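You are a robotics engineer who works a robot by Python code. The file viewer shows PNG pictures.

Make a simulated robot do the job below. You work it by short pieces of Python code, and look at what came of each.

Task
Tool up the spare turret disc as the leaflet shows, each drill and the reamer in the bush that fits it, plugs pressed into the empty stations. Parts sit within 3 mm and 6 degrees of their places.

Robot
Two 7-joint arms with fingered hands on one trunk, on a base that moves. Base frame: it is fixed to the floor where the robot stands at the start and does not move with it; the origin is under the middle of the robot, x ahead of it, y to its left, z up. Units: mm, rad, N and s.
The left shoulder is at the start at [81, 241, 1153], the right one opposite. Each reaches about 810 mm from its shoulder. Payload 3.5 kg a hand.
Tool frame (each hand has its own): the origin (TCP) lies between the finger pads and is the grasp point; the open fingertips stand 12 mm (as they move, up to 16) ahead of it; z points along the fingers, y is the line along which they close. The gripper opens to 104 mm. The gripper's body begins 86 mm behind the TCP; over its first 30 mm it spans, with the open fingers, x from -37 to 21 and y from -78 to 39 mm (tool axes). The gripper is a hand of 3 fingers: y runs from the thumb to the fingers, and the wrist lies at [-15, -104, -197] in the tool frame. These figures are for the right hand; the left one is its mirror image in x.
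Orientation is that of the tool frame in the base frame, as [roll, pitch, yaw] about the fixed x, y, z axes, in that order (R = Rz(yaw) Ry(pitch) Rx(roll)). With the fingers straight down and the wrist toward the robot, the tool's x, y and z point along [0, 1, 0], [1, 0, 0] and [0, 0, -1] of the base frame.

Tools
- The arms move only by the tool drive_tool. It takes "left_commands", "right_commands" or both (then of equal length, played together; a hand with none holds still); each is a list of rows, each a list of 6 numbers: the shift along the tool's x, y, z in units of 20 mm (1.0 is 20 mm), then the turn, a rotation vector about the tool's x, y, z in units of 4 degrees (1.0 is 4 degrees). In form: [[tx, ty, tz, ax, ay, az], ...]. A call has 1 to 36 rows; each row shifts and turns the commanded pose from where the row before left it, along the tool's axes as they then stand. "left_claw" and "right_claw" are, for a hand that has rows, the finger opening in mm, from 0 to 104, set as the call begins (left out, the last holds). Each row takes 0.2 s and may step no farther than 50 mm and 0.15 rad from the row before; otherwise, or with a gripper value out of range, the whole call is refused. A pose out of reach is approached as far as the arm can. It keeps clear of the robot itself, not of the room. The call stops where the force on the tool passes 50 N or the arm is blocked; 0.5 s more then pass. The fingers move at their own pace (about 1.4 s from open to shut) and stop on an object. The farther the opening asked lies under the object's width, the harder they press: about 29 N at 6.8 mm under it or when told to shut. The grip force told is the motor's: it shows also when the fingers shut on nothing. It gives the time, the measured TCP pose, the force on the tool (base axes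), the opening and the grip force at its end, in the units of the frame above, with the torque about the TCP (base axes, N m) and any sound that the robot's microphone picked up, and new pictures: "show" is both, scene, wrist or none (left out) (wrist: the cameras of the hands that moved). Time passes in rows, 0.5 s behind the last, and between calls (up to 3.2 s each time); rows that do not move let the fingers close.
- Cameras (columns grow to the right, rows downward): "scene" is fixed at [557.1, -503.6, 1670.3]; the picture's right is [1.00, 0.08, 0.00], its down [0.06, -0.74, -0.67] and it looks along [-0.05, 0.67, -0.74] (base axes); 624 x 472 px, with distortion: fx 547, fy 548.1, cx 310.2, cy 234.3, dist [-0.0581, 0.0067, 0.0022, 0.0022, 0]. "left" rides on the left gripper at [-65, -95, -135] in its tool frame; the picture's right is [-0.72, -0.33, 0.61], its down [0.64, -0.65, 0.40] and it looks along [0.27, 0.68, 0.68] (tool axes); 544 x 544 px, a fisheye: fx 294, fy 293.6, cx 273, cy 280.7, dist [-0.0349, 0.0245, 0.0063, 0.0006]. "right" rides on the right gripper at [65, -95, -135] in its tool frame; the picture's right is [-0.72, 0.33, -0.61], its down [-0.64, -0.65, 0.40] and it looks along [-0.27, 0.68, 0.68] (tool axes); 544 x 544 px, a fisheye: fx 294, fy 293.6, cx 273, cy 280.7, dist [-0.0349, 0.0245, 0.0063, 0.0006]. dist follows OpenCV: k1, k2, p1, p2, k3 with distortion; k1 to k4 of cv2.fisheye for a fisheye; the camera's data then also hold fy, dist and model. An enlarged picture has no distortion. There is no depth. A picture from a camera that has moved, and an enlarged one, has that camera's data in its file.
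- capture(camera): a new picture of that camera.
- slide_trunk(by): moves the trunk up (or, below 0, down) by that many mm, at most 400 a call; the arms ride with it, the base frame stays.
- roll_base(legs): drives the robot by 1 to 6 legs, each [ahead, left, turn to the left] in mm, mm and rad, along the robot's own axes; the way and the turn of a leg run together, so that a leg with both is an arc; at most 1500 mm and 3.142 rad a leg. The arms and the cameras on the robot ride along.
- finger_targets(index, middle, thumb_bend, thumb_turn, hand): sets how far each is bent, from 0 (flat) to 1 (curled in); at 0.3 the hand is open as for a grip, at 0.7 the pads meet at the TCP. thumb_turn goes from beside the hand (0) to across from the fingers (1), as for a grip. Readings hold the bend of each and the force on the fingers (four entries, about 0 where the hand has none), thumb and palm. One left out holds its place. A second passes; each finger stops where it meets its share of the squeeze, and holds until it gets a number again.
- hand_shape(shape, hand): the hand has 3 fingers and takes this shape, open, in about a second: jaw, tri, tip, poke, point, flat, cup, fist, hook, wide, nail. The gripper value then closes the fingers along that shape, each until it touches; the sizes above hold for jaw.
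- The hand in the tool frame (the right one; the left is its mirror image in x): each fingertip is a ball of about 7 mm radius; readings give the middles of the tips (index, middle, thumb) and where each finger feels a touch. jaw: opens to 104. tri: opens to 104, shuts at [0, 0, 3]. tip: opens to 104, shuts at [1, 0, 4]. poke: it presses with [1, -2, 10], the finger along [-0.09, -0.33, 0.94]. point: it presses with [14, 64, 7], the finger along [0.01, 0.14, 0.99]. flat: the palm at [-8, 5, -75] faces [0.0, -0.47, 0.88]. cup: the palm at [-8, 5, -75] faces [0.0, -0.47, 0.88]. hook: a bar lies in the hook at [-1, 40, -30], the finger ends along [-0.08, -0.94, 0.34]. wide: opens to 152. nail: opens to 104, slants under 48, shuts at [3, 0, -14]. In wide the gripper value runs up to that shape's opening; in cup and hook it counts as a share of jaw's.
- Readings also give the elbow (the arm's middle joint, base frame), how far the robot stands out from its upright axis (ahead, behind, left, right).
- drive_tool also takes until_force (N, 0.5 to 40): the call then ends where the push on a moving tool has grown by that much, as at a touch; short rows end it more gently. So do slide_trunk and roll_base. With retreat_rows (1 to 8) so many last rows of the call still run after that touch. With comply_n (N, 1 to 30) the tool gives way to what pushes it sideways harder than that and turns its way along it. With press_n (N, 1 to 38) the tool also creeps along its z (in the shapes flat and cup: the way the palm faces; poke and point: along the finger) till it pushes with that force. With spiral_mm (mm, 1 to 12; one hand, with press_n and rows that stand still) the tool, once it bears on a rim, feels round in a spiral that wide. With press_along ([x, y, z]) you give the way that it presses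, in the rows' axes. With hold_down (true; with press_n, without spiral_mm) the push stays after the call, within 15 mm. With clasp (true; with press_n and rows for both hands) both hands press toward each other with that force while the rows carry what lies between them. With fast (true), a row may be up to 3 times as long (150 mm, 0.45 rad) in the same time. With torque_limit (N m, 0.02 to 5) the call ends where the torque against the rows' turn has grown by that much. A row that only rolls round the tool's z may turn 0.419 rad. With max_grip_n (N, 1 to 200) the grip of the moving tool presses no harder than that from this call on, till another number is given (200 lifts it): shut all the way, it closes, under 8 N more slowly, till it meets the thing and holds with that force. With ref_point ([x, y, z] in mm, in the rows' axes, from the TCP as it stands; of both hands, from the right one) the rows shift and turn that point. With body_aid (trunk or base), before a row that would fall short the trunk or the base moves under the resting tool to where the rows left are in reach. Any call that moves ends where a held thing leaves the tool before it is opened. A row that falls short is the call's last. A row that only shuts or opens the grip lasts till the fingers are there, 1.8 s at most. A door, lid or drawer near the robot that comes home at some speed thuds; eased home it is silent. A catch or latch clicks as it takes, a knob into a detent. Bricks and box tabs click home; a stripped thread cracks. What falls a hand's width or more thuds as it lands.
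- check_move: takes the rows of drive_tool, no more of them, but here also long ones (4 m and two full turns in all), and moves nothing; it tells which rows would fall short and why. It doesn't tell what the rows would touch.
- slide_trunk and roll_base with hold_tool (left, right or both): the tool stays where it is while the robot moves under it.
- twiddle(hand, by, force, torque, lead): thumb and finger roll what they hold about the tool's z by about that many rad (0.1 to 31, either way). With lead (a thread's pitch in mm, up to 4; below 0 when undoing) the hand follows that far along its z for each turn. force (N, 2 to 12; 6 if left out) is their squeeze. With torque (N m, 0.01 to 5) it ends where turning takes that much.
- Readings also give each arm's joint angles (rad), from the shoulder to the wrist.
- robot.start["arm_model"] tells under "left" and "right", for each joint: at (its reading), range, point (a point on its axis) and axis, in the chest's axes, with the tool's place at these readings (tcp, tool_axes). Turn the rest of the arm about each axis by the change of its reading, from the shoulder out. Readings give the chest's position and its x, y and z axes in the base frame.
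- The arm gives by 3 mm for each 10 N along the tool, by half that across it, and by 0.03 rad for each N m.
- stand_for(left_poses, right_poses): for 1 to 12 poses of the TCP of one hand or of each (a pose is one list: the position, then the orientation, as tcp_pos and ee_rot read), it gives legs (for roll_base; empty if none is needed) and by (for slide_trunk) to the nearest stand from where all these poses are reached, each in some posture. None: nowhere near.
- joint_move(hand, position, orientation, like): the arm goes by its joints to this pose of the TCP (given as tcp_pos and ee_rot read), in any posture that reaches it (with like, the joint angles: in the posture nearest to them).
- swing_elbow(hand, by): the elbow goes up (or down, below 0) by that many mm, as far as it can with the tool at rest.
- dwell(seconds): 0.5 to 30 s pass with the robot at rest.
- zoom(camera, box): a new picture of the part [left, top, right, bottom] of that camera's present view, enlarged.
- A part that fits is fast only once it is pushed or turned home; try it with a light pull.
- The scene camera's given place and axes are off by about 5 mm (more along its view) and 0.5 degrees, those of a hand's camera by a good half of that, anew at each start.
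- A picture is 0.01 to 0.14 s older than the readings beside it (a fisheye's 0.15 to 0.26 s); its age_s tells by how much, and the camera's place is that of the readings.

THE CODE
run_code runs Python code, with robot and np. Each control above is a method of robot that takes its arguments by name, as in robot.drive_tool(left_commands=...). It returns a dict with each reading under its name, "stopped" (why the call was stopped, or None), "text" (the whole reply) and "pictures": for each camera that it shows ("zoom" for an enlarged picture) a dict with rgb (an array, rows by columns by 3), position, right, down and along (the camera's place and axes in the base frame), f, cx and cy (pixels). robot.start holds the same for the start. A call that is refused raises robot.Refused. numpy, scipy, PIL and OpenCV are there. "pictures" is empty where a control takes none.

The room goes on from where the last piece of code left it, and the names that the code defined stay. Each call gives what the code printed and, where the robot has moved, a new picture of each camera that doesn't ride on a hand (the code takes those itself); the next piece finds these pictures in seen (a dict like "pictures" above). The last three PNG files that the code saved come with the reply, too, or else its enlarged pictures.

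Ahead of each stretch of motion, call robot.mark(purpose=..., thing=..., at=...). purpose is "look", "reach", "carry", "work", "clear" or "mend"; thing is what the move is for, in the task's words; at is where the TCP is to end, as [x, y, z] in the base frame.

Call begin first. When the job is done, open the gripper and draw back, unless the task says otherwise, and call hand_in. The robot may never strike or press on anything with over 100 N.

Request:
begin()

```text
The code runs in /workdir/runs/start0.
t: 0.0
left_tcp_pos: [428.0, 371.3, 1122.6]
left_ee_rot: [3.141, -0.001, 1.572]
left_ft_force: [-1.0, 0.3, -0.5]
left_wrist_torque: [0.01, -0.01, 0.04]
left_finger_gap: 103.7
left_grip_force: 0.2
left_shape: jaw
left_bend: [0.3, 0.3, 0.3, 0.97]
left_finger forces: [0.0, 0.1, 0.0, 0.0, 0.1, 0.0]
left_fingertips: [[-5.4, 57.5, 2.6], [11.0, 58.4, 3.9], [0.4, -58.9, 1.5]]
left_joint angles: [1.114, 1.101, -0.08, 2.143, 1.3, -2.005, 0.602]
left_elbow: [213.1, 507.7, 1094.3]
right_tcp_pos: [513.5, 33.0, 1206.0]
right_ee_rot: [-3.141, -0.001, 1.571]
right_ft_force: [1.0, 0.1, 0.4]
right_wrist_torque: [-0.01, 0.01, 0.05]
right_finger_gap: 103.9
right_grip_force: 0.0
right_shape: jaw
right_bend: [0.3, 0.3, 0.3, 0.97]
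right_finger forces: [0.0, 0.1, 0.0, 0.0, 0.1, 0.0]
right_fingertips: [[5.8, 58.1, 2.8], [-11.4, 59.1, 4.2], [-0.3, -58.7, 1.2]]
right_joint angles: [1.991, -0.031, -0.99, 1.361, 1.005, -2.011, 1.143]
right_elbow: [372.7, -205.9, 1244.2]
trunk travel left (down, up): [-250.0, 504.0]
robot x, y, heading: [0.8, -2.8, 0.004]
stands out: [590.0, 240.0, 585.0, 303.0]
chest position: [62.3, -0.2, 1157.0]
chest axes: [[0.9853, 0.0, -0.1709], [0.0, 1.0, 0.0], [0.1709, 0.0, 0.9853]]
at 0 s; pictures: scene
```

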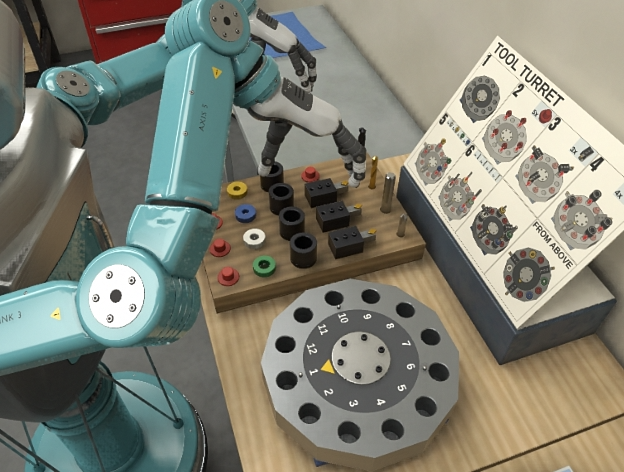

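```python
from PIL import Image
print(robot.start.keys())
print(robot.start['text'])
print(robot.start['arm_model'])
def sv(p,name):
    Image.fromarray(p['rgb']).save(name)
z=robot.zoom(camera='scene',box=[400,30,624,330]); 
print(z.keys(), {k:v for k,v in z['pictures']['zoom'].items() if k!='rgb'}, z['pictures']['zoom']['rgb'].shape)
sv(z['pictures']['zoom'],'z1.png')
z=robot.zoom(camera='scene',box=[195,120,435,320]); sv(z['pictures']['zoom'],'z2.png')
z=robot.zoom(camera='scene',box=[250,270,470,472]); sv(z['pictures']['zoom'],'z3.png')
```

```text
dict_keys(['stopped', 'text', 't', 'left_tcp_pos', 'left_ee_rot', 'left_ft_force', 'left_wrist_torque', 'left_finger_gap', 'left_grip_force', 'left_shape', 'left_bend', 'left_finger forces', 'left_fingertips', 'left_joint angles', 'left_elbow', 'right_tcp_pos', 'right_ee_rot', 'right_ft_force', 'right_wrist_torque', 'right_finger_gap', 'right_grip_force', 'right_shape', 'right_bend', 'right_finger forces', 'right_fingertips', 'right_joint angles', 'right_elbow', 'trunk travel left (down, up)', 'robot x, y, heading', 'stands out', 'chest position', 'chest axes', 'pictures', 'arm_model'])
t: 0.0
left_tcp_pos: [428.0, 371.3, 1122.6]
left_ee_rot: [3.141, -0.001, 1.572]
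left_ft_force: [-1.0, 0.3, -0.5]
left_wrist_torque: [0.01, -0.01, 0.04]
left_finger_gap: 103.7
left_grip_force: 0.2
left_shape: jaw
left_bend: [0.3, 0.3, 0.3, 0.97]
left_finger forces: [0.0, 0.1, 0.0, 0.0, 0.1, 0.0]
left_fingertips: [[-5.4, 57.5, 2.6], [11.0, 58.4, 3.9], [0.4, -58.9, 1.5]]
left_joint angles: [1.114, 1.101, -0.08, 2.143, 1.3, -2.005, 0.602]
left_elbow: [213.1, 507.7, 1094.3]
right_tcp_pos: [513.5, 33.0, 1206.0]
right_ee_rot: [-3.141, -0.001, 1.571]
right_ft_force: [1.0, 0.1, 0.4]
right_wrist_torque: [-0.01, 0.01, 0.05]
right_finger_gap: 103.9
right_grip_force: 0.0
right_shape: jaw
right_bend: [0.3, 0.3, 0.3, 0.97]
right_finger forces: [0.0, 0.1, 0.0, 0.0, 0.1, 0.0]
right_fingertips: [[5.8, 58.1, 2.8], [-11.4, 59.1, 4.2], [-0.3, -58.7, 1.2]]
right_joint angles: [1.991, -0.031, -0.99, 1.361, 1.005, -2.011, 1.143]
right_elbow: [372.7, -205.9, 1244.2]
trunk travel left (down, up): [-250.0, 504.0]
robot x, y, heading: [0.8, -2.8, 0.004]
stands out: [590.0, 240.0, 585.0, 303.0]
chest position: [62.3, -0.2, 1157.0]
chest axes: [[0.9853, 0.0, -0.1709], [0.0, 1.0, 0.0], [0.1709, 0.0, 0.9853]]
{'left': {'at': [1.113, 1.10183, -0.08029, 2.14344, 1.29975, -2.00503, 0.60249], 'range': [[-1.15192, 2.96706], [-0.40143, 2.56563], [-2.56563, 2.56563], [0.03491, 2.51327], [-2.86234, 2.86234], [-2.00713, 2.00713], [-3.00197, 3.00197]], 'point': [[20.0, 173.5, 0.0], [20.0, 240.5, 0.0], [56.7, 321.2, -18.1], [156.8, 508.5, -35.5], [192.6, 483.7, 47.4], [231.4, 386.4, 205.1], [271.5, 386.4, 167.5]], 'axis': [[0.0, -1.0, 0.0], [0.4419, 0.0, 0.897], [-0.4054, -0.8921, 0.1997], [0.7622, -0.4504, -0.465], [-0.2045, 0.5139, -0.8331], [-0.3877, -0.824, -0.4131], [-0.7293, 0.0001, 0.6842]], 'slides': [False, False, False, False, False, False, False], 'tcp': [367.9, 371.3, 28.6], 'tool_axes':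 [[0.0, 1.0, -0.0003], [0.9853, 0.0001, 0.1707], [0.1707, -0.0002, -0.9853]]}, 'right': {'at': [1.99194, -0.03194, -0.99013, 1.36118, 1.00566, -2.00992, 1.14406], 'range': [[-1.15192, 2.96706], [-0.40143, 2.56563], [-2.56563, 2.56563], [0.03491, 2.51327], [-2.86234, 2.86234], [-2.00713, 2.00713], [-3.00197, 3.00197]], 'point': [[20.0, -173.5, 0.0], [20.0, -240.5, 0.0], [102.5, -237.6, 37.0], [288.0, -206.9, 137.3], [310.3, -137.6, 196.1], [300.2, 18.4, 302.9], [340.3, 18.4, 265.3]], 'axis': [[0.0, -1.0, 0.0], [0.4088, 0.0, -0.9126], [0.9122, 0.0319, 0.4086], [-0.3258, -0.5483, 0.7702], [-0.0534, 0.824, 0.564], [0.6226, -0.4141, 0.664], [0.7293, -0.0004, -0.6842]], 'slides': [False, False, False, False, False, False, False], 'tcp': [436.8, 33.4, 126.4], 'tool_axes': [[0.0004, 1.0, -0.0002], [0.9853, -0.0004, 0.1707], [0.1707, -0.0002, -0.9853]]}}
dict_keys(['stopped', 'text', '1.54 times; it has an f, cx and cy of its own', 'pictures']) {'position': array([ 557.1, -503.6, 1670.3]), 'right': array([0.9967, 0.0813, 0.    ]), 'down': array([ 0.0605, -0.7417, -0.668 ]), 'along': array([-0.0543,  0.6658, -0.7442]), 'f': 840.4, 'cx': 124.3, 'cy': 322.5, 'age_s': 0.131} (471, 624, 3)
at 0 s; pictures: z1.png, z2.png, z3.png
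```

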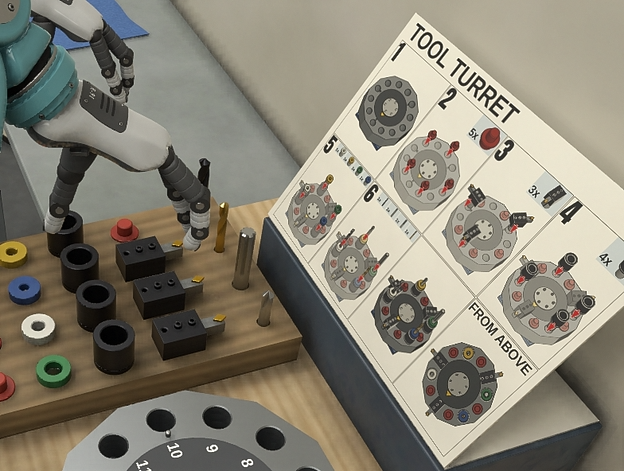

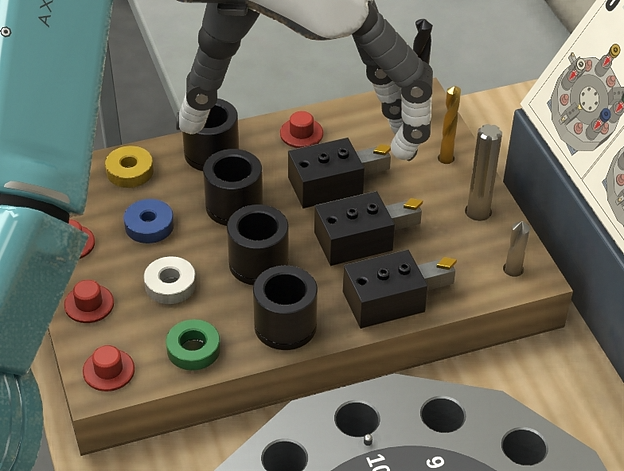

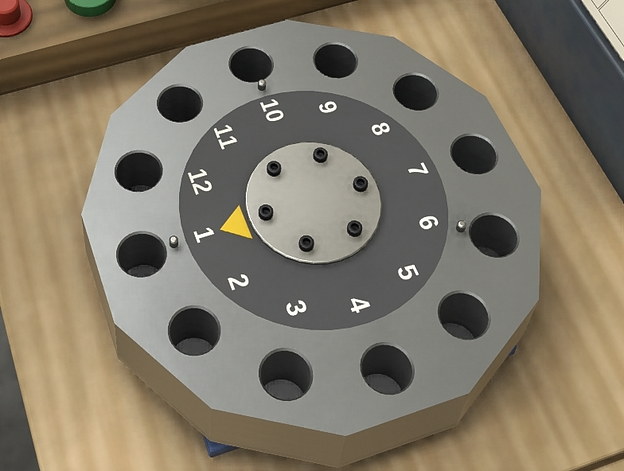

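```python
import cv2
def zm(box,name=None,cam='scene'):
    z=robot.zoom(camera=cam,box=box)['pictures']['zoom']
    if name: sv(z,name)
    return z
a=zm([450,60,560,143],'z1.png')
b=zm([475,100,585,183],'z2.png')
c=zm([510,140,624,260],'z3.png')
```

```text
at 0 s; pictures: z1.png, z2.png, z3.png
```

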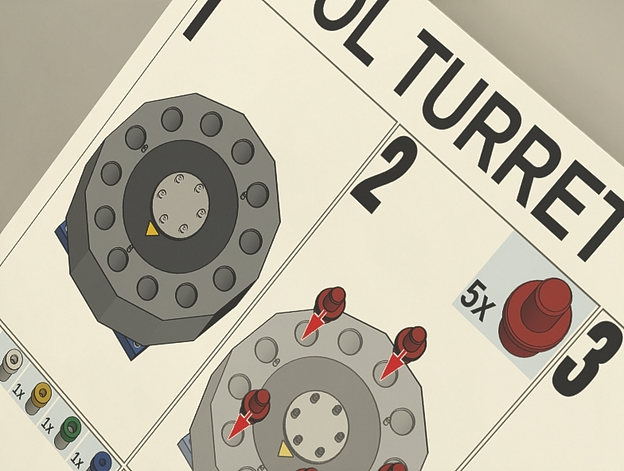

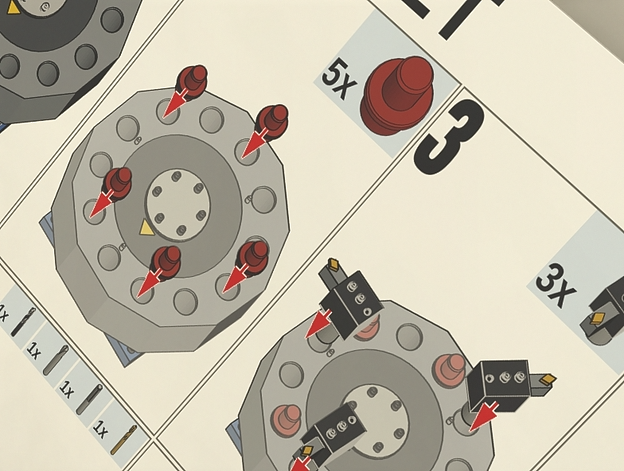

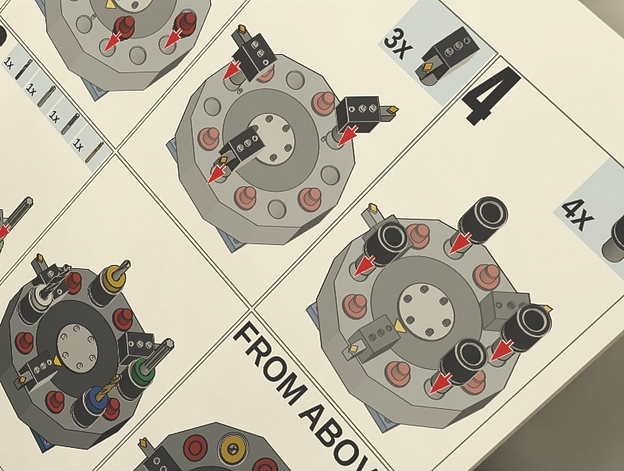

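```python
a=zm([405,110,509,190],'z1.png')
b=zm([430,160,534,250],'z2.png')
c=zm([475,215,579,315],'z3.png')
```

```text
at 0 s; pictures: z1.png, z2.png, z3.png
```

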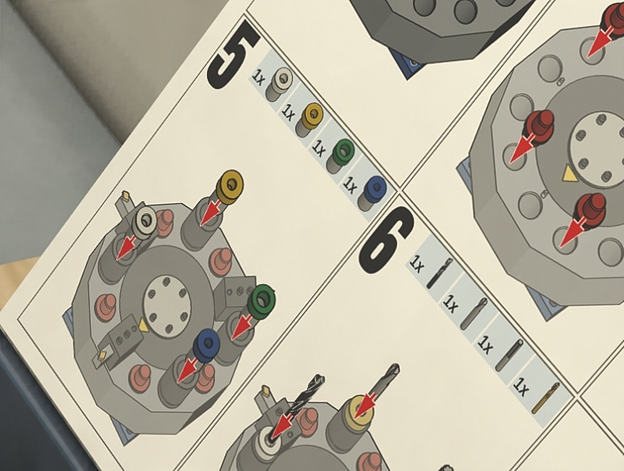

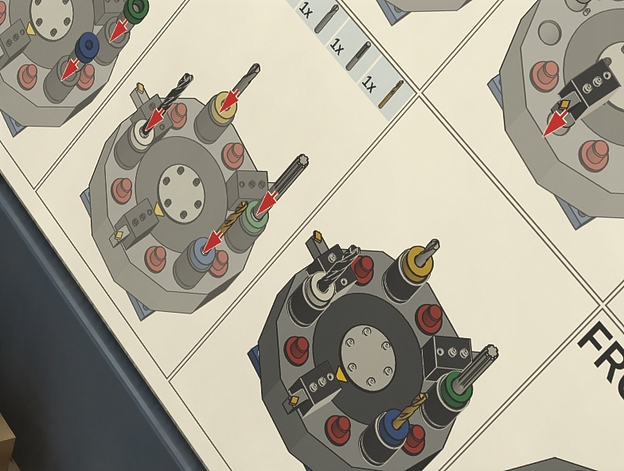

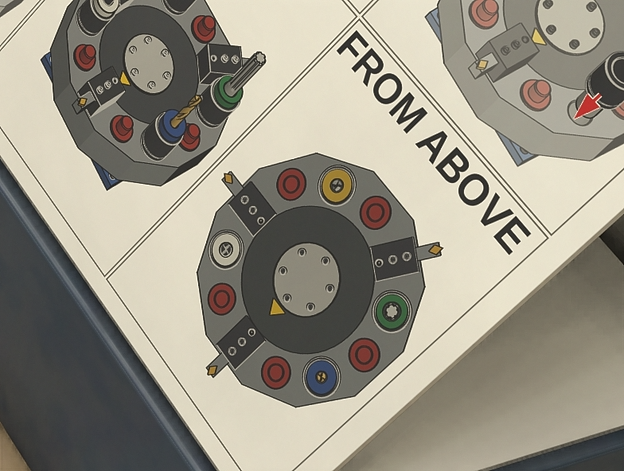

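```python
R0=robot.capture(camera='right'); print(R0['text']); 
pr0=R0['pictures']['right']; print({k:v for k,v in pr0.items() if k!='rgb'})
pl0=robot.capture(camera='left')['pictures']['left']
ps0=robot.capture(camera='scene')['pictures']['scene']; print({k:v for k,v in ps0.items() if k!='rgb'})
sv(pr0,'r.png'); sv(pl0,'l.png')
```

```text
taken
{'position': array([ 418.3,   97.6, 1340.1]), 'right': array([ 0.3245, -0.7208,  0.6124]), 'down': array([-0.654 , -0.6388, -0.4052]), 'along': array([ 0.6833, -0.269 , -0.6787]), 'f': 294.0, 'cx': 273.0, 'cy': 280.7, 'fy': 293.6, 'dist': array([-0.0349,  0.0245,  0.0063,  0.0006]), 'model': 'fisheye', 'age_s': 0.174}
{'position': array([ 557.1, -503.6, 1670.3]), 'right': array([0.9967, 0.0813, 0.    ]), 'down': array([ 0.0605, -0.7417, -0.668 ]), 'along': array([-0.0543,  0.6658, -0.7442]), 'f': 547.0, 'cx': 310.2, 'cy': 234.3, 'fy': 548.1, 'dist': array([-0.0581,  0.0067,  0.0022,  0.0022,  0.    ]), 'model': 'radial', 'age_s': 0.131}
at 0 s; pictures: r.png, l.png
```

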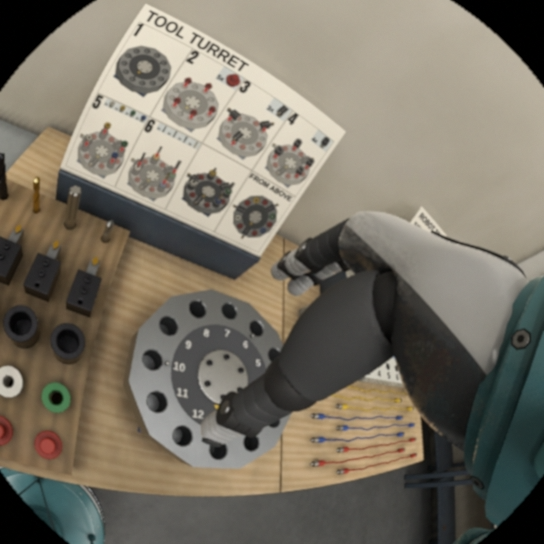

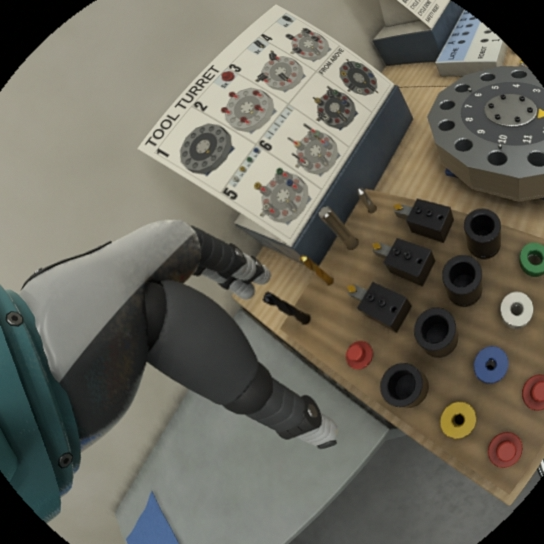

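```python
Z={}
Z['L_board']=zm([330,170,544,480],'z1.png','left')
Z['L_disc']=zm([415,50,544,215],'z2.png','left')
Z['R_disc']=zm([115,275,325,485],'z3.png','right')
for k,v in Z.items(): print(k,{a:b for a,b in v.items() if a!='rgb'}, v['rgb'].shape)
```

```text
L_board {'position': array([ 334.8,  307.5, 1255.1]), 'right': array([-0.327 , -0.7182, -0.6142]), 'down': array([-0.6519,  0.642 , -0.4036]), 'along': array([ 0.6842,  0.2684, -0.6781]), 'f': 199.0, 'cx': 117.0, 'cy': 117.0, 'age_s': 0.226} (544, 544, 3)
L_disc {'position': array([ 334.8,  307.5, 1255.1]), 'right': array([-0.327 , -0.7182, -0.6142]), 'down': array([-0.6519,  0.642 , -0.4036]), 'along': array([ 0.6842,  0.2684, -0.6781]), 'f': 287.2, 'cx': -72.1, 'cy': 615.6, 'age_s': 0.226} (544, 544, 3)
R_disc {'position': array([ 418.3,   97.6, 1340.1]), 'right': array([ 0.3245, -0.7208,  0.6124]), 'down': array([-0.654 , -0.6388, -0.4052]), 'along': array([ 0.6833, -0.269 , -0.6787]), 'f': 547.7, 'cx': 417.4, 'cy': 11.8, 'age_s': 0.174} (544, 544, 3)
at 0 s; pictures: z1.png, z2.png, z3.png
```

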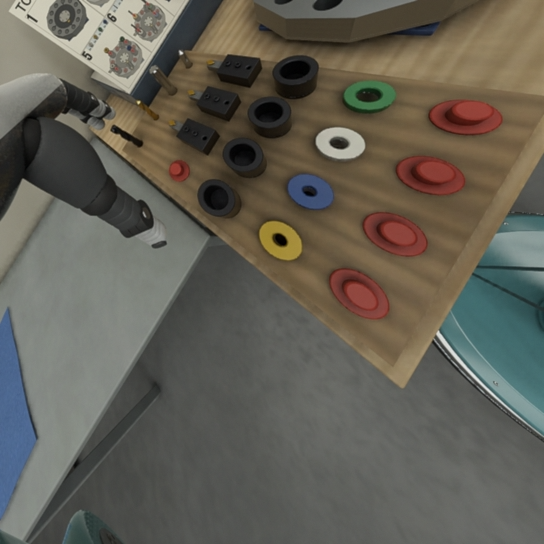

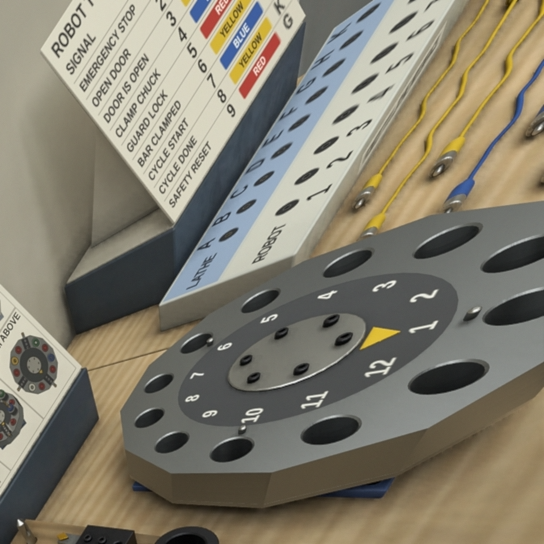

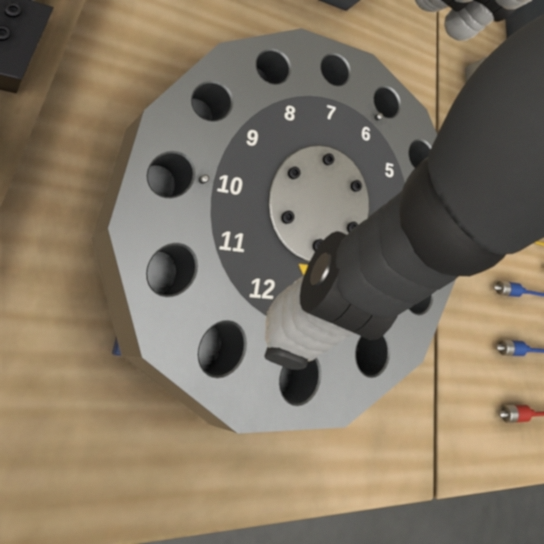

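```python
from scipy.spatial.transform import Rotation as Rot
from scipy.optimize import least_squares
np.set_printoptions(precision=2,suppress=True,linewidth=150)
def camR(p):
    M=np.array([p['right'],p['down'],p['along']],float)
    U,S,Vt=np.linalg.svd(M); return U@Vt
def proj(p,X):
    X=np.atleast_2d(np.array(X,float)); c=(X-p['position'])@camR(p).T
    f=p['f']; fy=p.get('fy',f); m=p.get('model',None)
    if m=='fisheye':
        r=np.hypot(c[:,0],c[:,1]); th=np.arctan2(r,c[:,2]); k=p['dist']
        td=th*(1+k[0]*th**2+k[1]*th**4+k[2]*th**6+k[3]*th**8); s=td/np.maximum(r,1e-9)
        x=c[:,0]*s;y=c[:,1]*s
    else:
        x=c[:,0]/c[:,2];y=c[:,1]/c[:,2]
        if m is not None and 'dist' in p:
            k1,k2,p1,p2,k3=p['dist']; r2=x*x+y*y; d=1+k1*r2+k2*r2**2+k3*r2**3
            x,y=x*d+2*p1*x*y+p2*(r2+2*x*x), y*d+p1*(r2+2*y*y)+2*p2*x*y
    return np.c_[f*x+p['cx'],fy*y+p['cy']]
def ray(p,u,v):
    f=p['f']; fy=p.get('fy',f); m=p.get('model',None)
    x=(u-p['cx'])/f;y=(v-p['cy'])/fy
    if m=='fisheye':
        td=np.hypot(x,y);k=p['dist'];th=td
        for _ in range(30): th=td/(1+k[0]*th**2+k[1]*th**4+k[2]*th**6+k[3]*th**8)
        c=np.array([np.sin(th)*x/max(td,1e-9),np.sin(th)*y/max(td,1e-9),np.cos(th)])
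    else:
        if m is not None and 'dist' in p:
            x,y=cv2.undistortPoints(np.array([[[x,y]]],float),np.eye(3),np.array(p['dist'],float))[0,0]
        c=np.array([x,y,1.]);c/=np.linalg.norm(c)
    return camR(p).T@c
def onz(p,u,v,z):
    d=ray(p,u,v);return p['position']+d*(z-p['position'][2])/d[2]
def tri(obs):
    A=np.zeros((3,3));b=np.zeros(3);L=[]
    for p,u,v in obs:
        d=ray(p,u,v);M=np.eye(3)-np.outer(d,d);A+=M;b+=M@p['position'];L.append((M,p['position']))
    X=np.linalg.solve(A,b);return X,[round(float(np.linalg.norm(M@(X-o))),2) for M,o in L]
Z['S_disc']=zm([250,270,470,472]); Z['S_board']=zm([195,120,435,320])
S=Z['S_disc'];Rd=Z['R_disc'];Ld=Z['L_disc']
print('10',tri([(S,251,64),(Rd,170,175),(Ld,231,449)]))
print('11',tri([(S,180,103),(Rd,171,269),(Ld,331,429)]))
print('12',tri([(S,138,171),(Rd,221,349),(Ld,448,377)]))
print('9',tri([(S,335,60),(Rd,211,102),(Ld,172,442)]))
print('8',tri([(S,415,92),(Rd,273,67),(Ld,149,418)]))
print('7',tri([(S,473,154),(Rd,335,69),(Ld,159,383)]))
print('6',tri([(S,493,235),(Rd,387,102),(Ld,196,343)]))
print('2',tri([(S,194,331),(Rd,372,355)]))
B=Z['S_board']
print('green',tri([(B,192,340),(pr0,57,397),(Z['L_board'],369,94)]))
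print('white',tri([(B,169,275),(pr0,8,381),(Z['L_board'],340,142)]))
print('blue',tri([(B,148,216),(Z['L_board'],310,191)]))
print('yellow',tri([(B,129,162),(Z['L_board'],280,240)]))
```

```text
10 (array([555.6 ,  39.86, 911.37]), [4.3, 4.5, 4.39])
11 (array([505.72,   1.02, 911.42]), [3.35, 4.91, 4.08])
12 (array([481.33, -57.51, 911.52]), [2.39, 4.35, 3.73])
9 (array([617.4 ,  48.45, 911.68]), [4.63, 4.1, 3.88])
8 (array([675.83,  24.68, 912.1 ]), [5.11, 3.38, 3.53])
7 (array([713.84, -24.9 , 913.49]), [4.94, 3.58, 2.97])
6 (array([722.29, -87.26, 914.16]), [3.94, 2.31, 2.76])
2 (array([ 527.51, -169.59,  908.67]), [1.04, 1.04])
green (array([422.63, 123.12, 885.32]), [4.58, 5.68, 3.82])
white (array([393.6 , 191.71, 884.21]), [5.3, 7.16, 4.3])
blue (array([365.31, 256.72, 878.77]), [2.53, 2.53])
yellow (array([336.03, 327.32, 873.79]), [2.44, 2.44])
at 0 s; pictures: 017_zoom.png, 018_zoom.png
```

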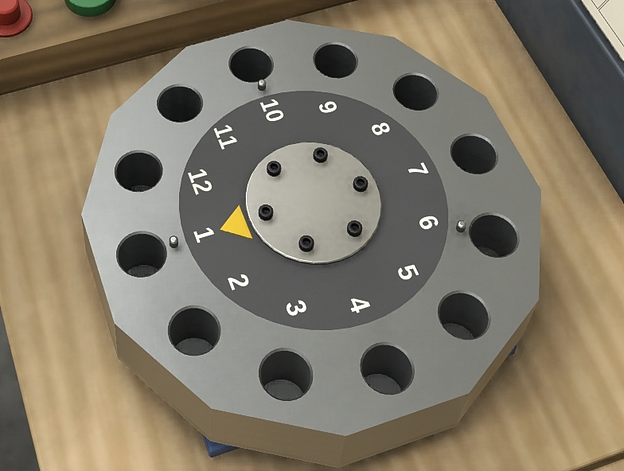

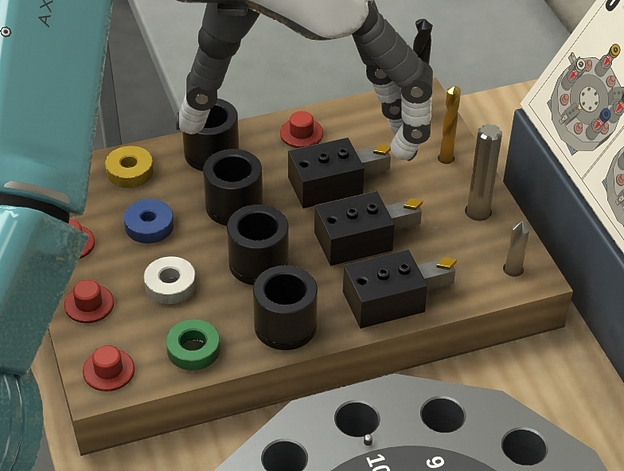

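```python
Z['S_a']=zm([200,205,304,295],'z1.png')
Z['S_b']=zm([280,175,384,275],'z2.png')
Z['S_c']=zm([335,120,439,250],'z3.png')
```

```text
at 0 s; pictures: z1.png, z2.png, z3.png
```

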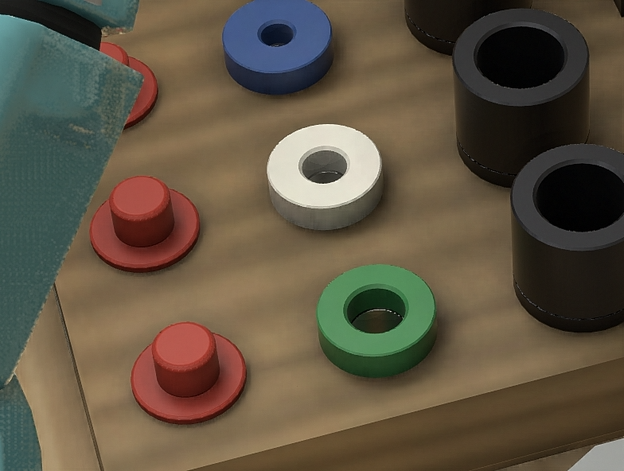

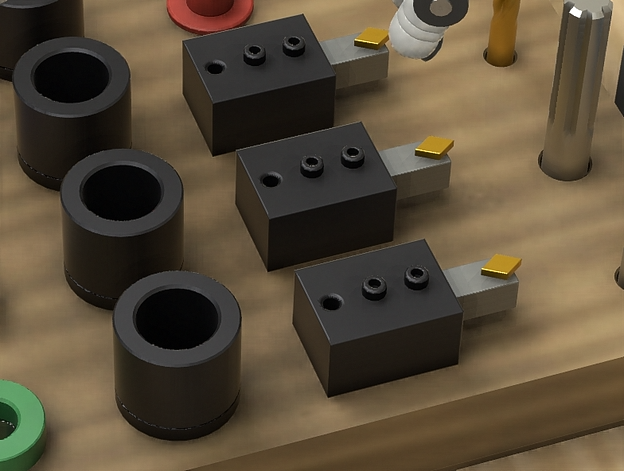

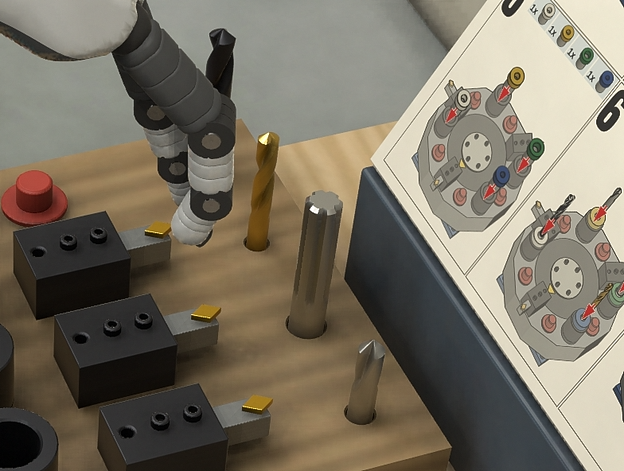

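```python
Z['S_d']=zm([260,335,364,435],'z1.png')
Z['S_e']=zm([370,325,474,425],'z2.png')
Z['S_f']=zm([565,160,624,250],'z3.png')
```

```text
at 0 s; pictures: z1.png, z2.png, z3.png
```

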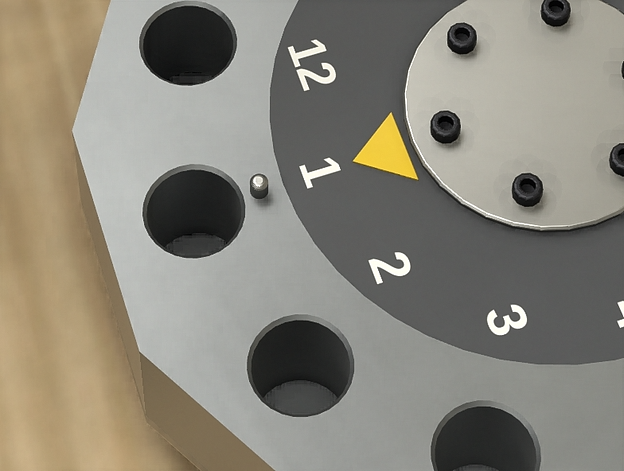

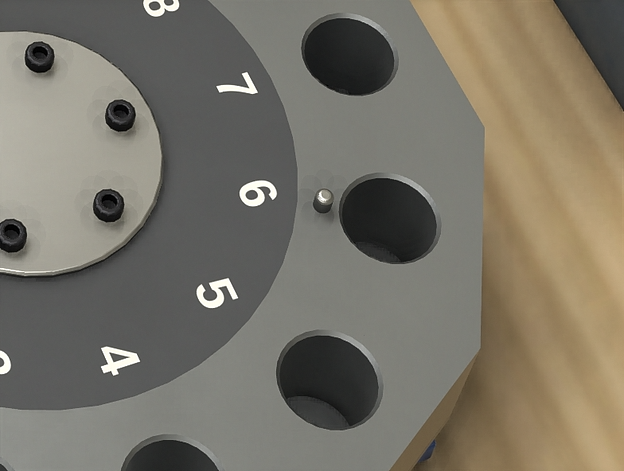

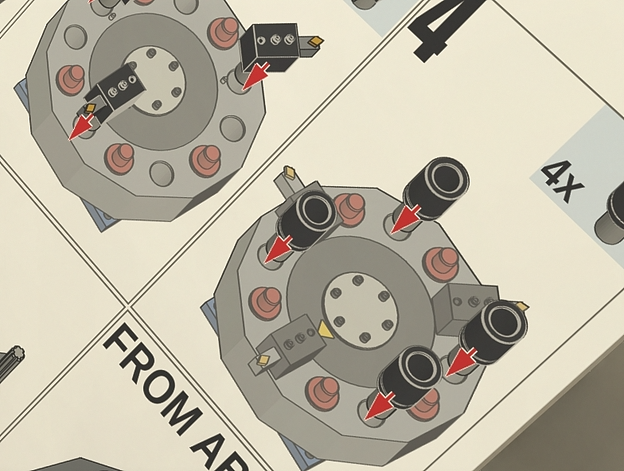

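```python
from scipy.ndimage import map_coordinates, gaussian_filter
import copy
def samp(p,X,sig=0.6):
    key='_g%.2f'%sig
    if key not in p: p[key]=gaussian_filter(p['rgb'].astype(np.float32),(sig,sig,0))
    sh=X.shape[:-1]; uv=proj(p,X.reshape(-1,3))
    out=np.stack([map_coordinates(p[key][...,c],[uv[:,1],uv[:,0]],order=1,cval=np.nan) for c in range(3)],-1)
    return out.reshape(sh+(3,))
def ortho(p,z,c,half,res=0.25,gamma=1.0):
    # up = +x, left = +y
    hx,hy=(half,half) if np.isscalar(half) else half
    xs=c[0]+hx-np.arange(int(2*hx/res))*res; ys=c[1]+hy-np.arange(int(2*hy/res))*res
    X=np.stack(np.broadcast_arrays(xs[:,None],ys[None,:],z),-1).astype(float)
    im=np.nan_to_num(samp(p,X,0.3))
    return (255*(np.clip(im,0,255)/255)**gamma).astype(np.uint8)
def zoom_at(cam,pfull,X,rad,minpx=None):
    X=np.array(X,float)
    P=np.array([X+[a*rad,b*rad,c*rad*0.3] for a in(-1,1) for b in(-1,1) for c in (-1,1)])
    uv=proj(pfull,P); H,W=pfull['rgb'].shape[:2]
    lo=uv.min(0);hi=uv.max(0);c=(lo+hi)/2
    h=np.maximum((hi-lo)/2,[W/12,H/12] if minpx is None else minpx)
    box=[max(0,c[0]-h[0]),max(0,c[1]-h[1]),min(W,c[0]+h[0]),min(H,c[1]+h[1])]
    return robot.zoom(camera=cam,box=[int(round(b)) for b in box])['pictures']['zoom']
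def circfit(xy,r=None,it=6,tol=0.35):
    keep=np.ones(len(xy),bool)
    rng=np.random.default_rng(0);best=None
    for _ in range(300):
        i=rng.choice(len(xy),3,replace=False);A=np.c_[2*xy[i],np.ones(3)]
        try:s=np.linalg.solve(A,(xy[i]**2).sum(1))
        except: continue
        rr=np.sqrt(s[2]+s[0]**2+s[1]**2)
        if r is not None and abs(rr-r[0])>r[1]: continue
        k=np.abs(np.linalg.norm(xy-s[:2],axis=1)-rr)<tol
        if best is None or k.sum()>best.sum():best=k
    if best is not None: keep=best
    for _ in range(it):
        A=np.c_[2*xy[keep],np.ones(keep.sum())];s=np.linalg.lstsq(A,(xy[keep]**2).sum(1),rcond=None)[0]
        rr=np.sqrt(s[2]+s[0]**2+s[1]**2);d=np.linalg.norm(xy-s[:2],axis=1)-rr
        k=np.abs(d)<tol
        if k.sum()<5:break
        keep=k
    return s[:2],rr,keep,d
def edges(p,c,r,w=3,n=90,sign=0,tol=0.3,ang=None,rtol=1.5,step=0.1):
    a=np.linspace(0,2*np.pi,n,endpoint=False) if ang is None else np.linspace(ang[0],ang[1],n)
    rs=np.arange(r-w,r+w,step)
    X=np.stack([c[0]+np.cos(a)[:,None]*rs,c[1]+np.sin(a)[:,None]*rs,np.full((n,len(rs)),c[2])],-1)
    I=np.sqrt(np.clip(samp(p,X),0,None)+4)
    G=gaussian_filter(np.nan_to_num(np.gradient(I,axis=1)),(0,1.5,0))
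    g=np.linalg.norm(G,axis=-1) if sign==0 else sign*G.sum(-1)
    j=g.argmax(1);ok=(j>1)&(j<len(rs)-2)&np.isfinite(I).all((1,2))
    P=X[np.arange(n),j][ok]
    if len(P)<10: return None
    cc,rr,keep,d=circfit(P[:,:2],(r,rtol),tol=tol)
    return dict(c=np.r_[cc,c[2]],r=rr,uv=proj(p,P[keep]),n=int(keep.sum()),rms=float(np.sqrt((d[keep]**2).mean())))
def tile(ims,cols):
    h=max(i.shape[0] for i in ims);w=max(i.shape[1] for i in ims);rows=-(-len(ims)//cols)
    T=np.zeros((rows*h,cols*w,3),np.uint8)
    for k,i in enumerate(ims):T[k//cols*h:k//cols*h+i.shape[0],k%cols*w:k%cols*w+i.shape[1]]=i
    return T
def crop_draw(p,e,size=200,gamma=0.7,extra=1.5):
    uv=e['uv'];a=np.linspace(0,2*np.pi,60);C=proj(p,e['c']+np.c_[np.cos(a),np.sin(a),0*a]*e['r'])
    c=C.mean(0);h=np.abs(C-c).max()*extra;s=size/(2*h)
    M=np.array([[s,0,size/2-s*c[0]],[0,s,size/2-s*c[1]]])
    im=cv2.warpAffine((255*(p['rgb']/255.)**gamma).astype(np.uint8),M,(size,size),flags=cv2.INTER_CUBIC)
    for q in uv@M[:,:2].T+M[:,2]: cv2.circle(im,(int(round(q[0])),int(round(q[1]))),0,(255,0,255),-1)
    return im
Image.fromarray(tile([ortho(Z['S_disc'],911,(602,-71),170,0.6),ortho(Z['R_disc'],911,(602,-71),170,0.6)],2)).save('o1.png')
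Image.fromarray(tile([ortho(Z['S_board'],880,(470,260),230,0.8),ortho(pl0,880,(470,260),230,0.8)],2)).save('o2.png')
```

```text
at 0 s; pictures: o1.png, o2.png
```

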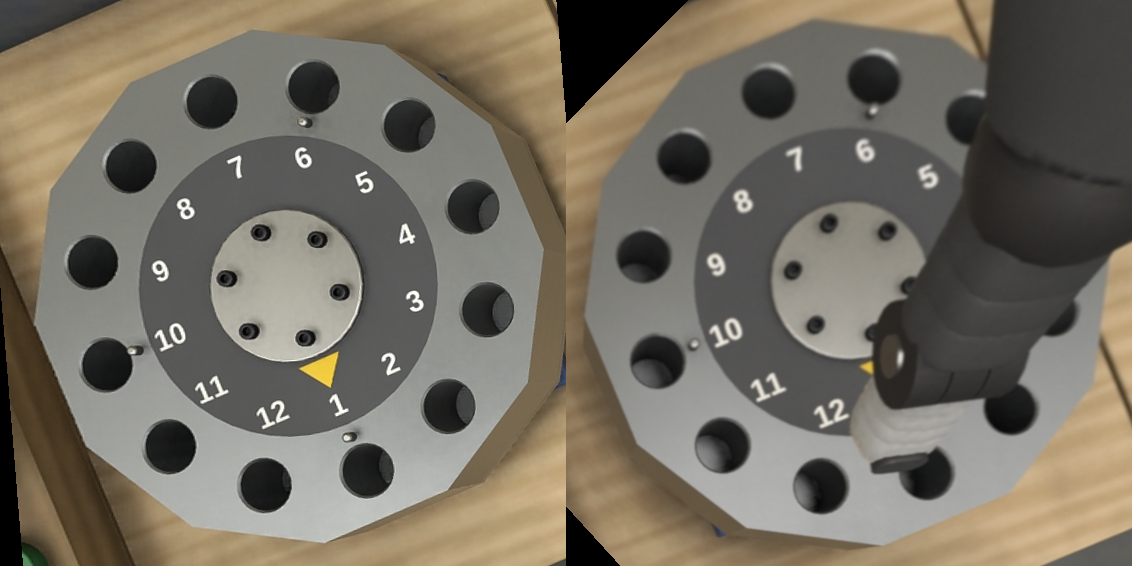

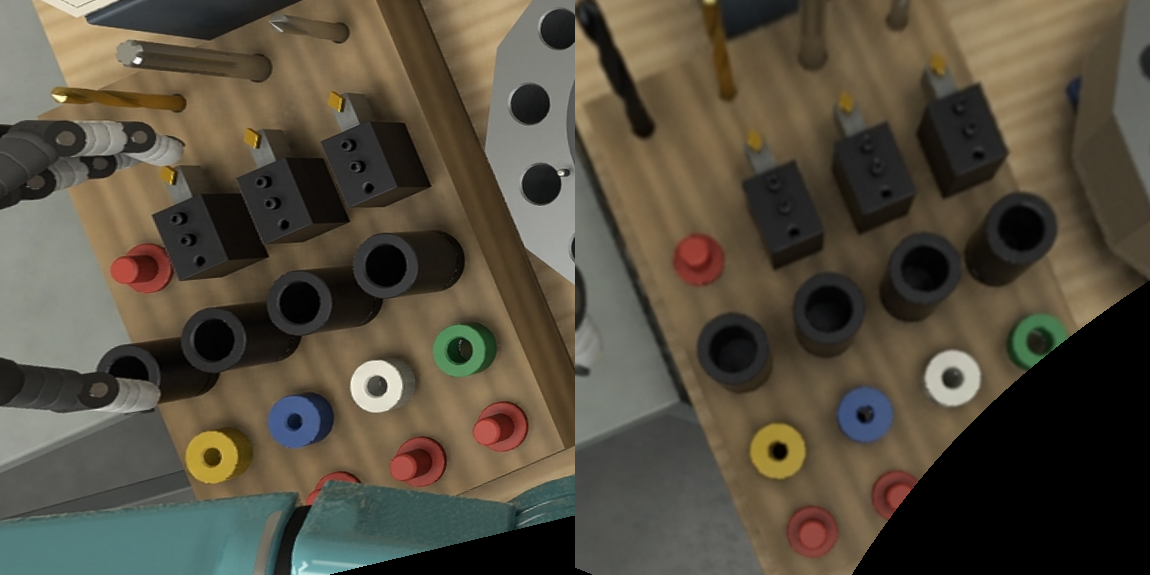

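```python
FULL0={'scene':ps0,'right':pr0,'left':pl0}
def st_ang(k,a0=np.radians(23)): return a0+np.radians(30)*(k-7)
def st_pos(k,c=(602,-71),R=120,z=911,a0=np.radians(23)): a=st_ang(k,a0);return np.array([c[0]+R*np.cos(a),c[1]+R*np.sin(a),z])
import os,glob
E0={};ims=[]
cen={'scene':(600.5,-74),'right':(603,-70),'left':(603,-68)}
for cam,ks in (('scene',range(1,13)),('right',[2,6,7,8,9,10,11,12]),('left',[4,5,6,7,8,9,10,11,12])):
    for k in ks:
        X=st_pos(k,cen[cam]); p=zoom_at(cam,FULL0[cam],X,22)
        e=edges(p,X,16,w=7,rtol=2,sign=1)
        if e is None: print(cam,k,None);continue
        e=edges(p,e['c'],16,w=2.2,rtol=1.5,sign=1)
        if e is None: print(cam,k,None);continue
        E0[cam,k]=(p,e);print(cam,k,e['c'],round(e['r'],2),e['n'],round(e['rms'],2));ims.append(crop_draw(p,e,170))
Image.fromarray(tile(ims,7)).save('o1.png')
```

```text
scene 1 [ 490.02 -120.77  911.  ] 16.52 72 0.06
scene 2 [ 528.57 -169.6   911.  ] 16.58 59 0.04
scene 3 [ 586.61 -192.79  911.  ] 16.59 59 0.04
scene 4 [ 648.15 -185.07  911.  ] 15.57 64 0.12
scene 5 [ 696.96 -146.72  911.  ] 15.48 64 0.1
scene 6 [720.1  -89.39 911.  ] 15.41 66 0.11
scene 7 [711.05 -28.16 911.  ] 15.28 66 0.1
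scene 8 [672.59  20.45 911.  ] 15.19 65 0.08
scene 9 [614.94  43.44 911.  ] 15.17 64 0.09
scene 10 [553.47  34.77 911.  ] 15.17 60 0.07
scene 11 [504.47  -2.07 911.  ] 16.49 63 0.07
scene 12 [481.21 -59.38 911.  ] 16.5 68 0.06
right 2 [ 527.4  -167.18  911.  ] 15.47 53 0.11
right 6 [724.43 -85.49 911.  ] 15.44 66 0.1
right 7 [716.04 -22.45 911.  ] 15.56 67 0.07
right 8 [677.12  28.19 911.  ] 15.65 71 0.09
right 9 [618.01  52.63 911.  ] 15.84 67 0.11
right 10 [554.75  44.36 911.  ] 15.96 61 0.13
right 11 [504.98   4.9  911.  ] 16.89 71 0.03
right 12 [480.5  -54.13 911.  ] 16.87 71 0.05
left 4 [ 655.18 -191.05  911.  ] 15.62 45 0.15
left 5 [ 695.31 -140.3   911.  ] 16.31 19 0.14
left 6 [718.58 -81.29 911.  ] 15.13 23 0.15
left 7 [721.08 -28.77 911.  ] 15.53 64 0.13
left 8 [682.11  21.58 911.  ] 15.38 64 0.15
left 9 [623.09  45.84 911.  ] 15.45 72 0.14
left 10 [559.79  37.23 911.  ] 15.5 69 0.14
left 11 [509.23  -2.07 911.  ] 15.59 64 0.09
left 12 [485.94 -62.79 911.  ] 16.81 24 0.08
at 0 s; pictures: o1.png
```

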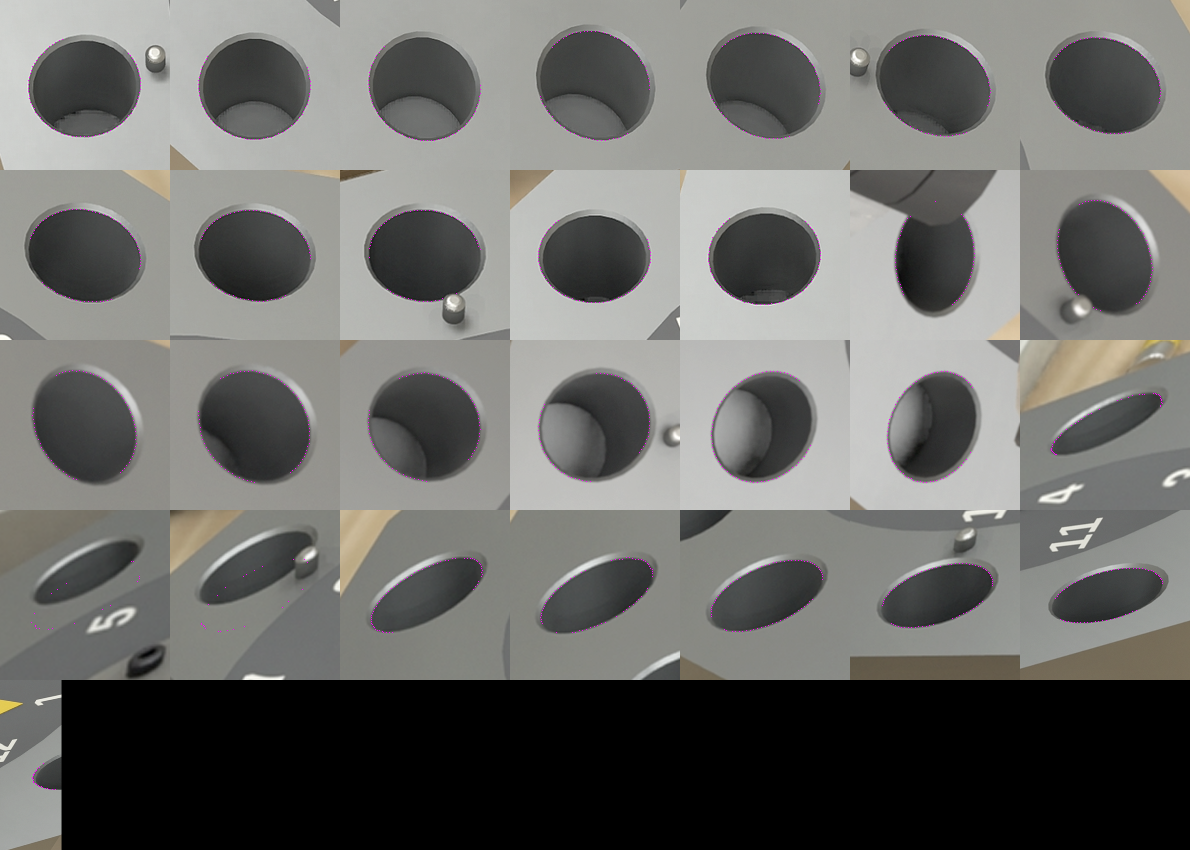

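```python
import time
ub=np.array([np.cos(np.radians(23)),np.sin(np.radians(23)),0]); vb=np.array([-ub[1],ub[0],0])
LB=Z['L_board']
# rough triangulation (scene + left)
pts={'slv0':((285,289),(296,68)),'slv1':((257,226),(269,110)),'slv2':((233,168),(242,153)),
'plug0':((107,358),(471,110)),'plug1':((87,291),(436,171)),'plug4':((302,119),(178,169)),
'green':((192,340),(369,94)),'white':((169,275),(340,142)),'blue':((148,216),(310,191)),'yellow':((129,162),(280,240))}
for k,(a,b) in pts.items(): print(k,tri([(B,*a),(LB,*b)]))
Z['L_h']=zm([340,185,460,340],'z1.png','left')
Z['L_t']=zm([255,180,385,335],'z2.png','left')
Z['R_b']=zm([0,140,140,340],'z3.png','right')
```

```text
slv0 (array([494.38, 148.21, 920.51]), [3.22, 3.22])
slv1 (array([466.36, 216.25, 918.66]), [4.28, 4.28])
slv2 (array([438.46, 286.  , 915.3 ]), [4.33, 4.33])
plug0 (array([359.76,  92.28, 889.26]), [1.21, 1.21])
plug1 (array([330.4 , 160.15, 887.2 ]), [0.92, 0.92])
plug4 (array([488.38, 387.57, 885.55]), [3.82, 3.82])
green (array([423.01, 119.11, 885.24]), [2.53, 2.53])
white (array([394.34, 187.13, 882.98]), [2.48, 2.48])
blue (array([365.31, 256.72, 878.77]), [2.53, 2.53])
yellow (array([336.03, 327.32, 873.79]), [2.44, 2.44])
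at 0 s; pictures: z1.png, z2.png, z3.png
```

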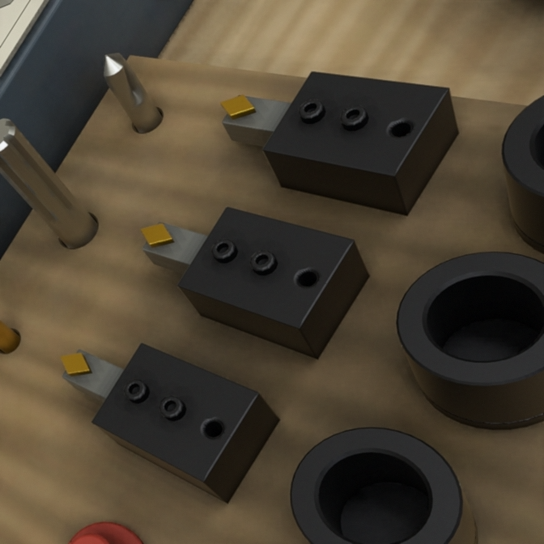

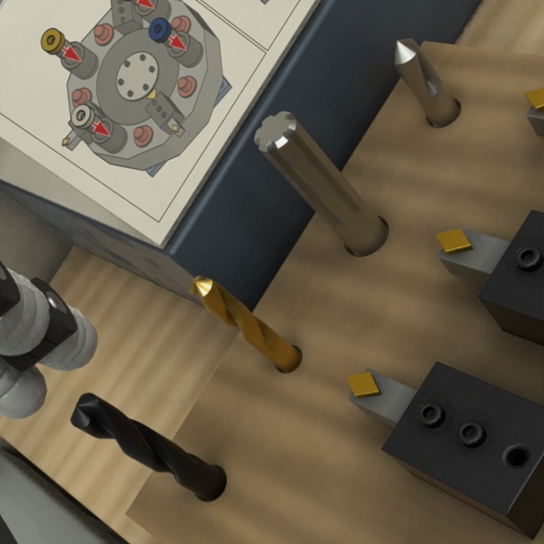

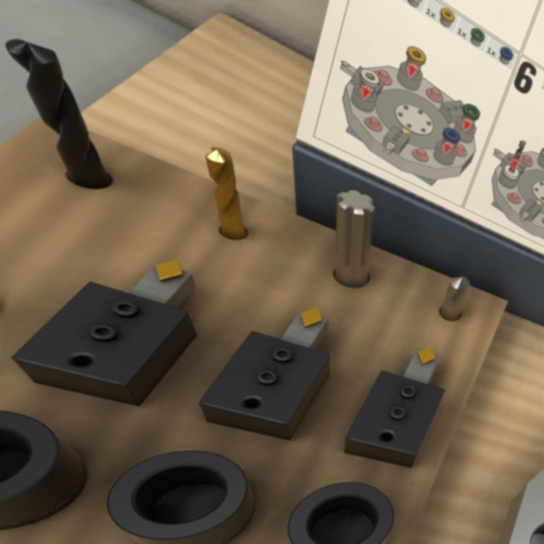

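```python
seedS={'slv0':(285,289),'slv1':(257,226),'slv2':(233,168),'green':(192,340),'white':(169,275),'blue':(148,216),'yellow':(129,162),'plug0':(108,368),'plug1':(89,301),'plug4':(301,130)}
seedL={'slv0':(296,68),'slv1':(269,110),'slv2':(242,153),'slv3':(217,195),'green':(369,94),'white':(340,142),'blue':(310,191),'yellow':(280,240),'plug0':(466,116),'plug1':(431,175),'plug2':(395,234),'plug3':(359,293),'plug4':(179,171)}
seedR={'slv0':(68,343),'slv1':(21,326),'green':(57,397),'plug0':(48,443)}
zz=lambda k: 918 if k.startswith('slv') else (874 if k.startswith('plug') else 884)
rr=lambda k: 23 if k.startswith('slv') else (20 if k.startswith('plug') else 21)
ims=[];O={}
for cam,src,seed in (('scene',B,seedS),('left',LB,seedL),('right',pr0,seedR)):
    for k,uv in seed.items():
        X=onz(src,*uv,zz(k)); p=zoom_at(cam,FULL0[cam],X,30); O[cam,k]=(p,X)
        im=ortho(p,X[2],X,34,0.4,gamma=0.6); cv2.putText(im,cam[0]+k,(2,12),0,0.45,(255,255,0),1); ims.append(im)
        print(cam,k,X)
Image.fromarray(tile(ims,7)).save('o1.png')
```

```text
scene slv0 [491.37 148.46 918.  ]
scene slv1 [462.61 214.19 918.  ]
scene slv2 [435.24 280.35 918.  ]
scene green [420.44 119.16 884.  ]
scene white [392.23 185.36 884.  ]
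scene blue [364.21 250.85 884.  ]
scene yellow [336.57 315.93 884.  ]
scene plug0 [357.26  94.01 874.  ]
scene plug1 [329.35 160.67 874.  ]
scene plug4 [484.79 381.77 874.  ]
left slv0 [498.87 147.87 918.  ]
left slv1 [470.87 217.43 918.  ]
left slv2 [441.79 287.76 918.  ]
left slv3 [412.63 354.35 918.  ]
left green [425.76 119.15 884.  ]
left white [396.56 188.15 884.  ]
left blue [367.28 258.14 884.  ]
left yellow [338.28 327.46 884.  ]
left plug0 [359.57  91.36 874.  ]
left plug1 [330.1  161.16 874.  ]
left plug2 [301.3  230.69 874.  ]
left plug3 [272.78 299.55 874.  ]
left plug4 [492.62 392.7  874.  ]
right slv0 [491.68 157.78 918.  ]
right slv1 [462.92 225.04 918.  ]
right green [422.61 128.9  884.  ]
right plug0 [358.02 104.49 874.  ]
at 0 s; pictures: o1.png
```

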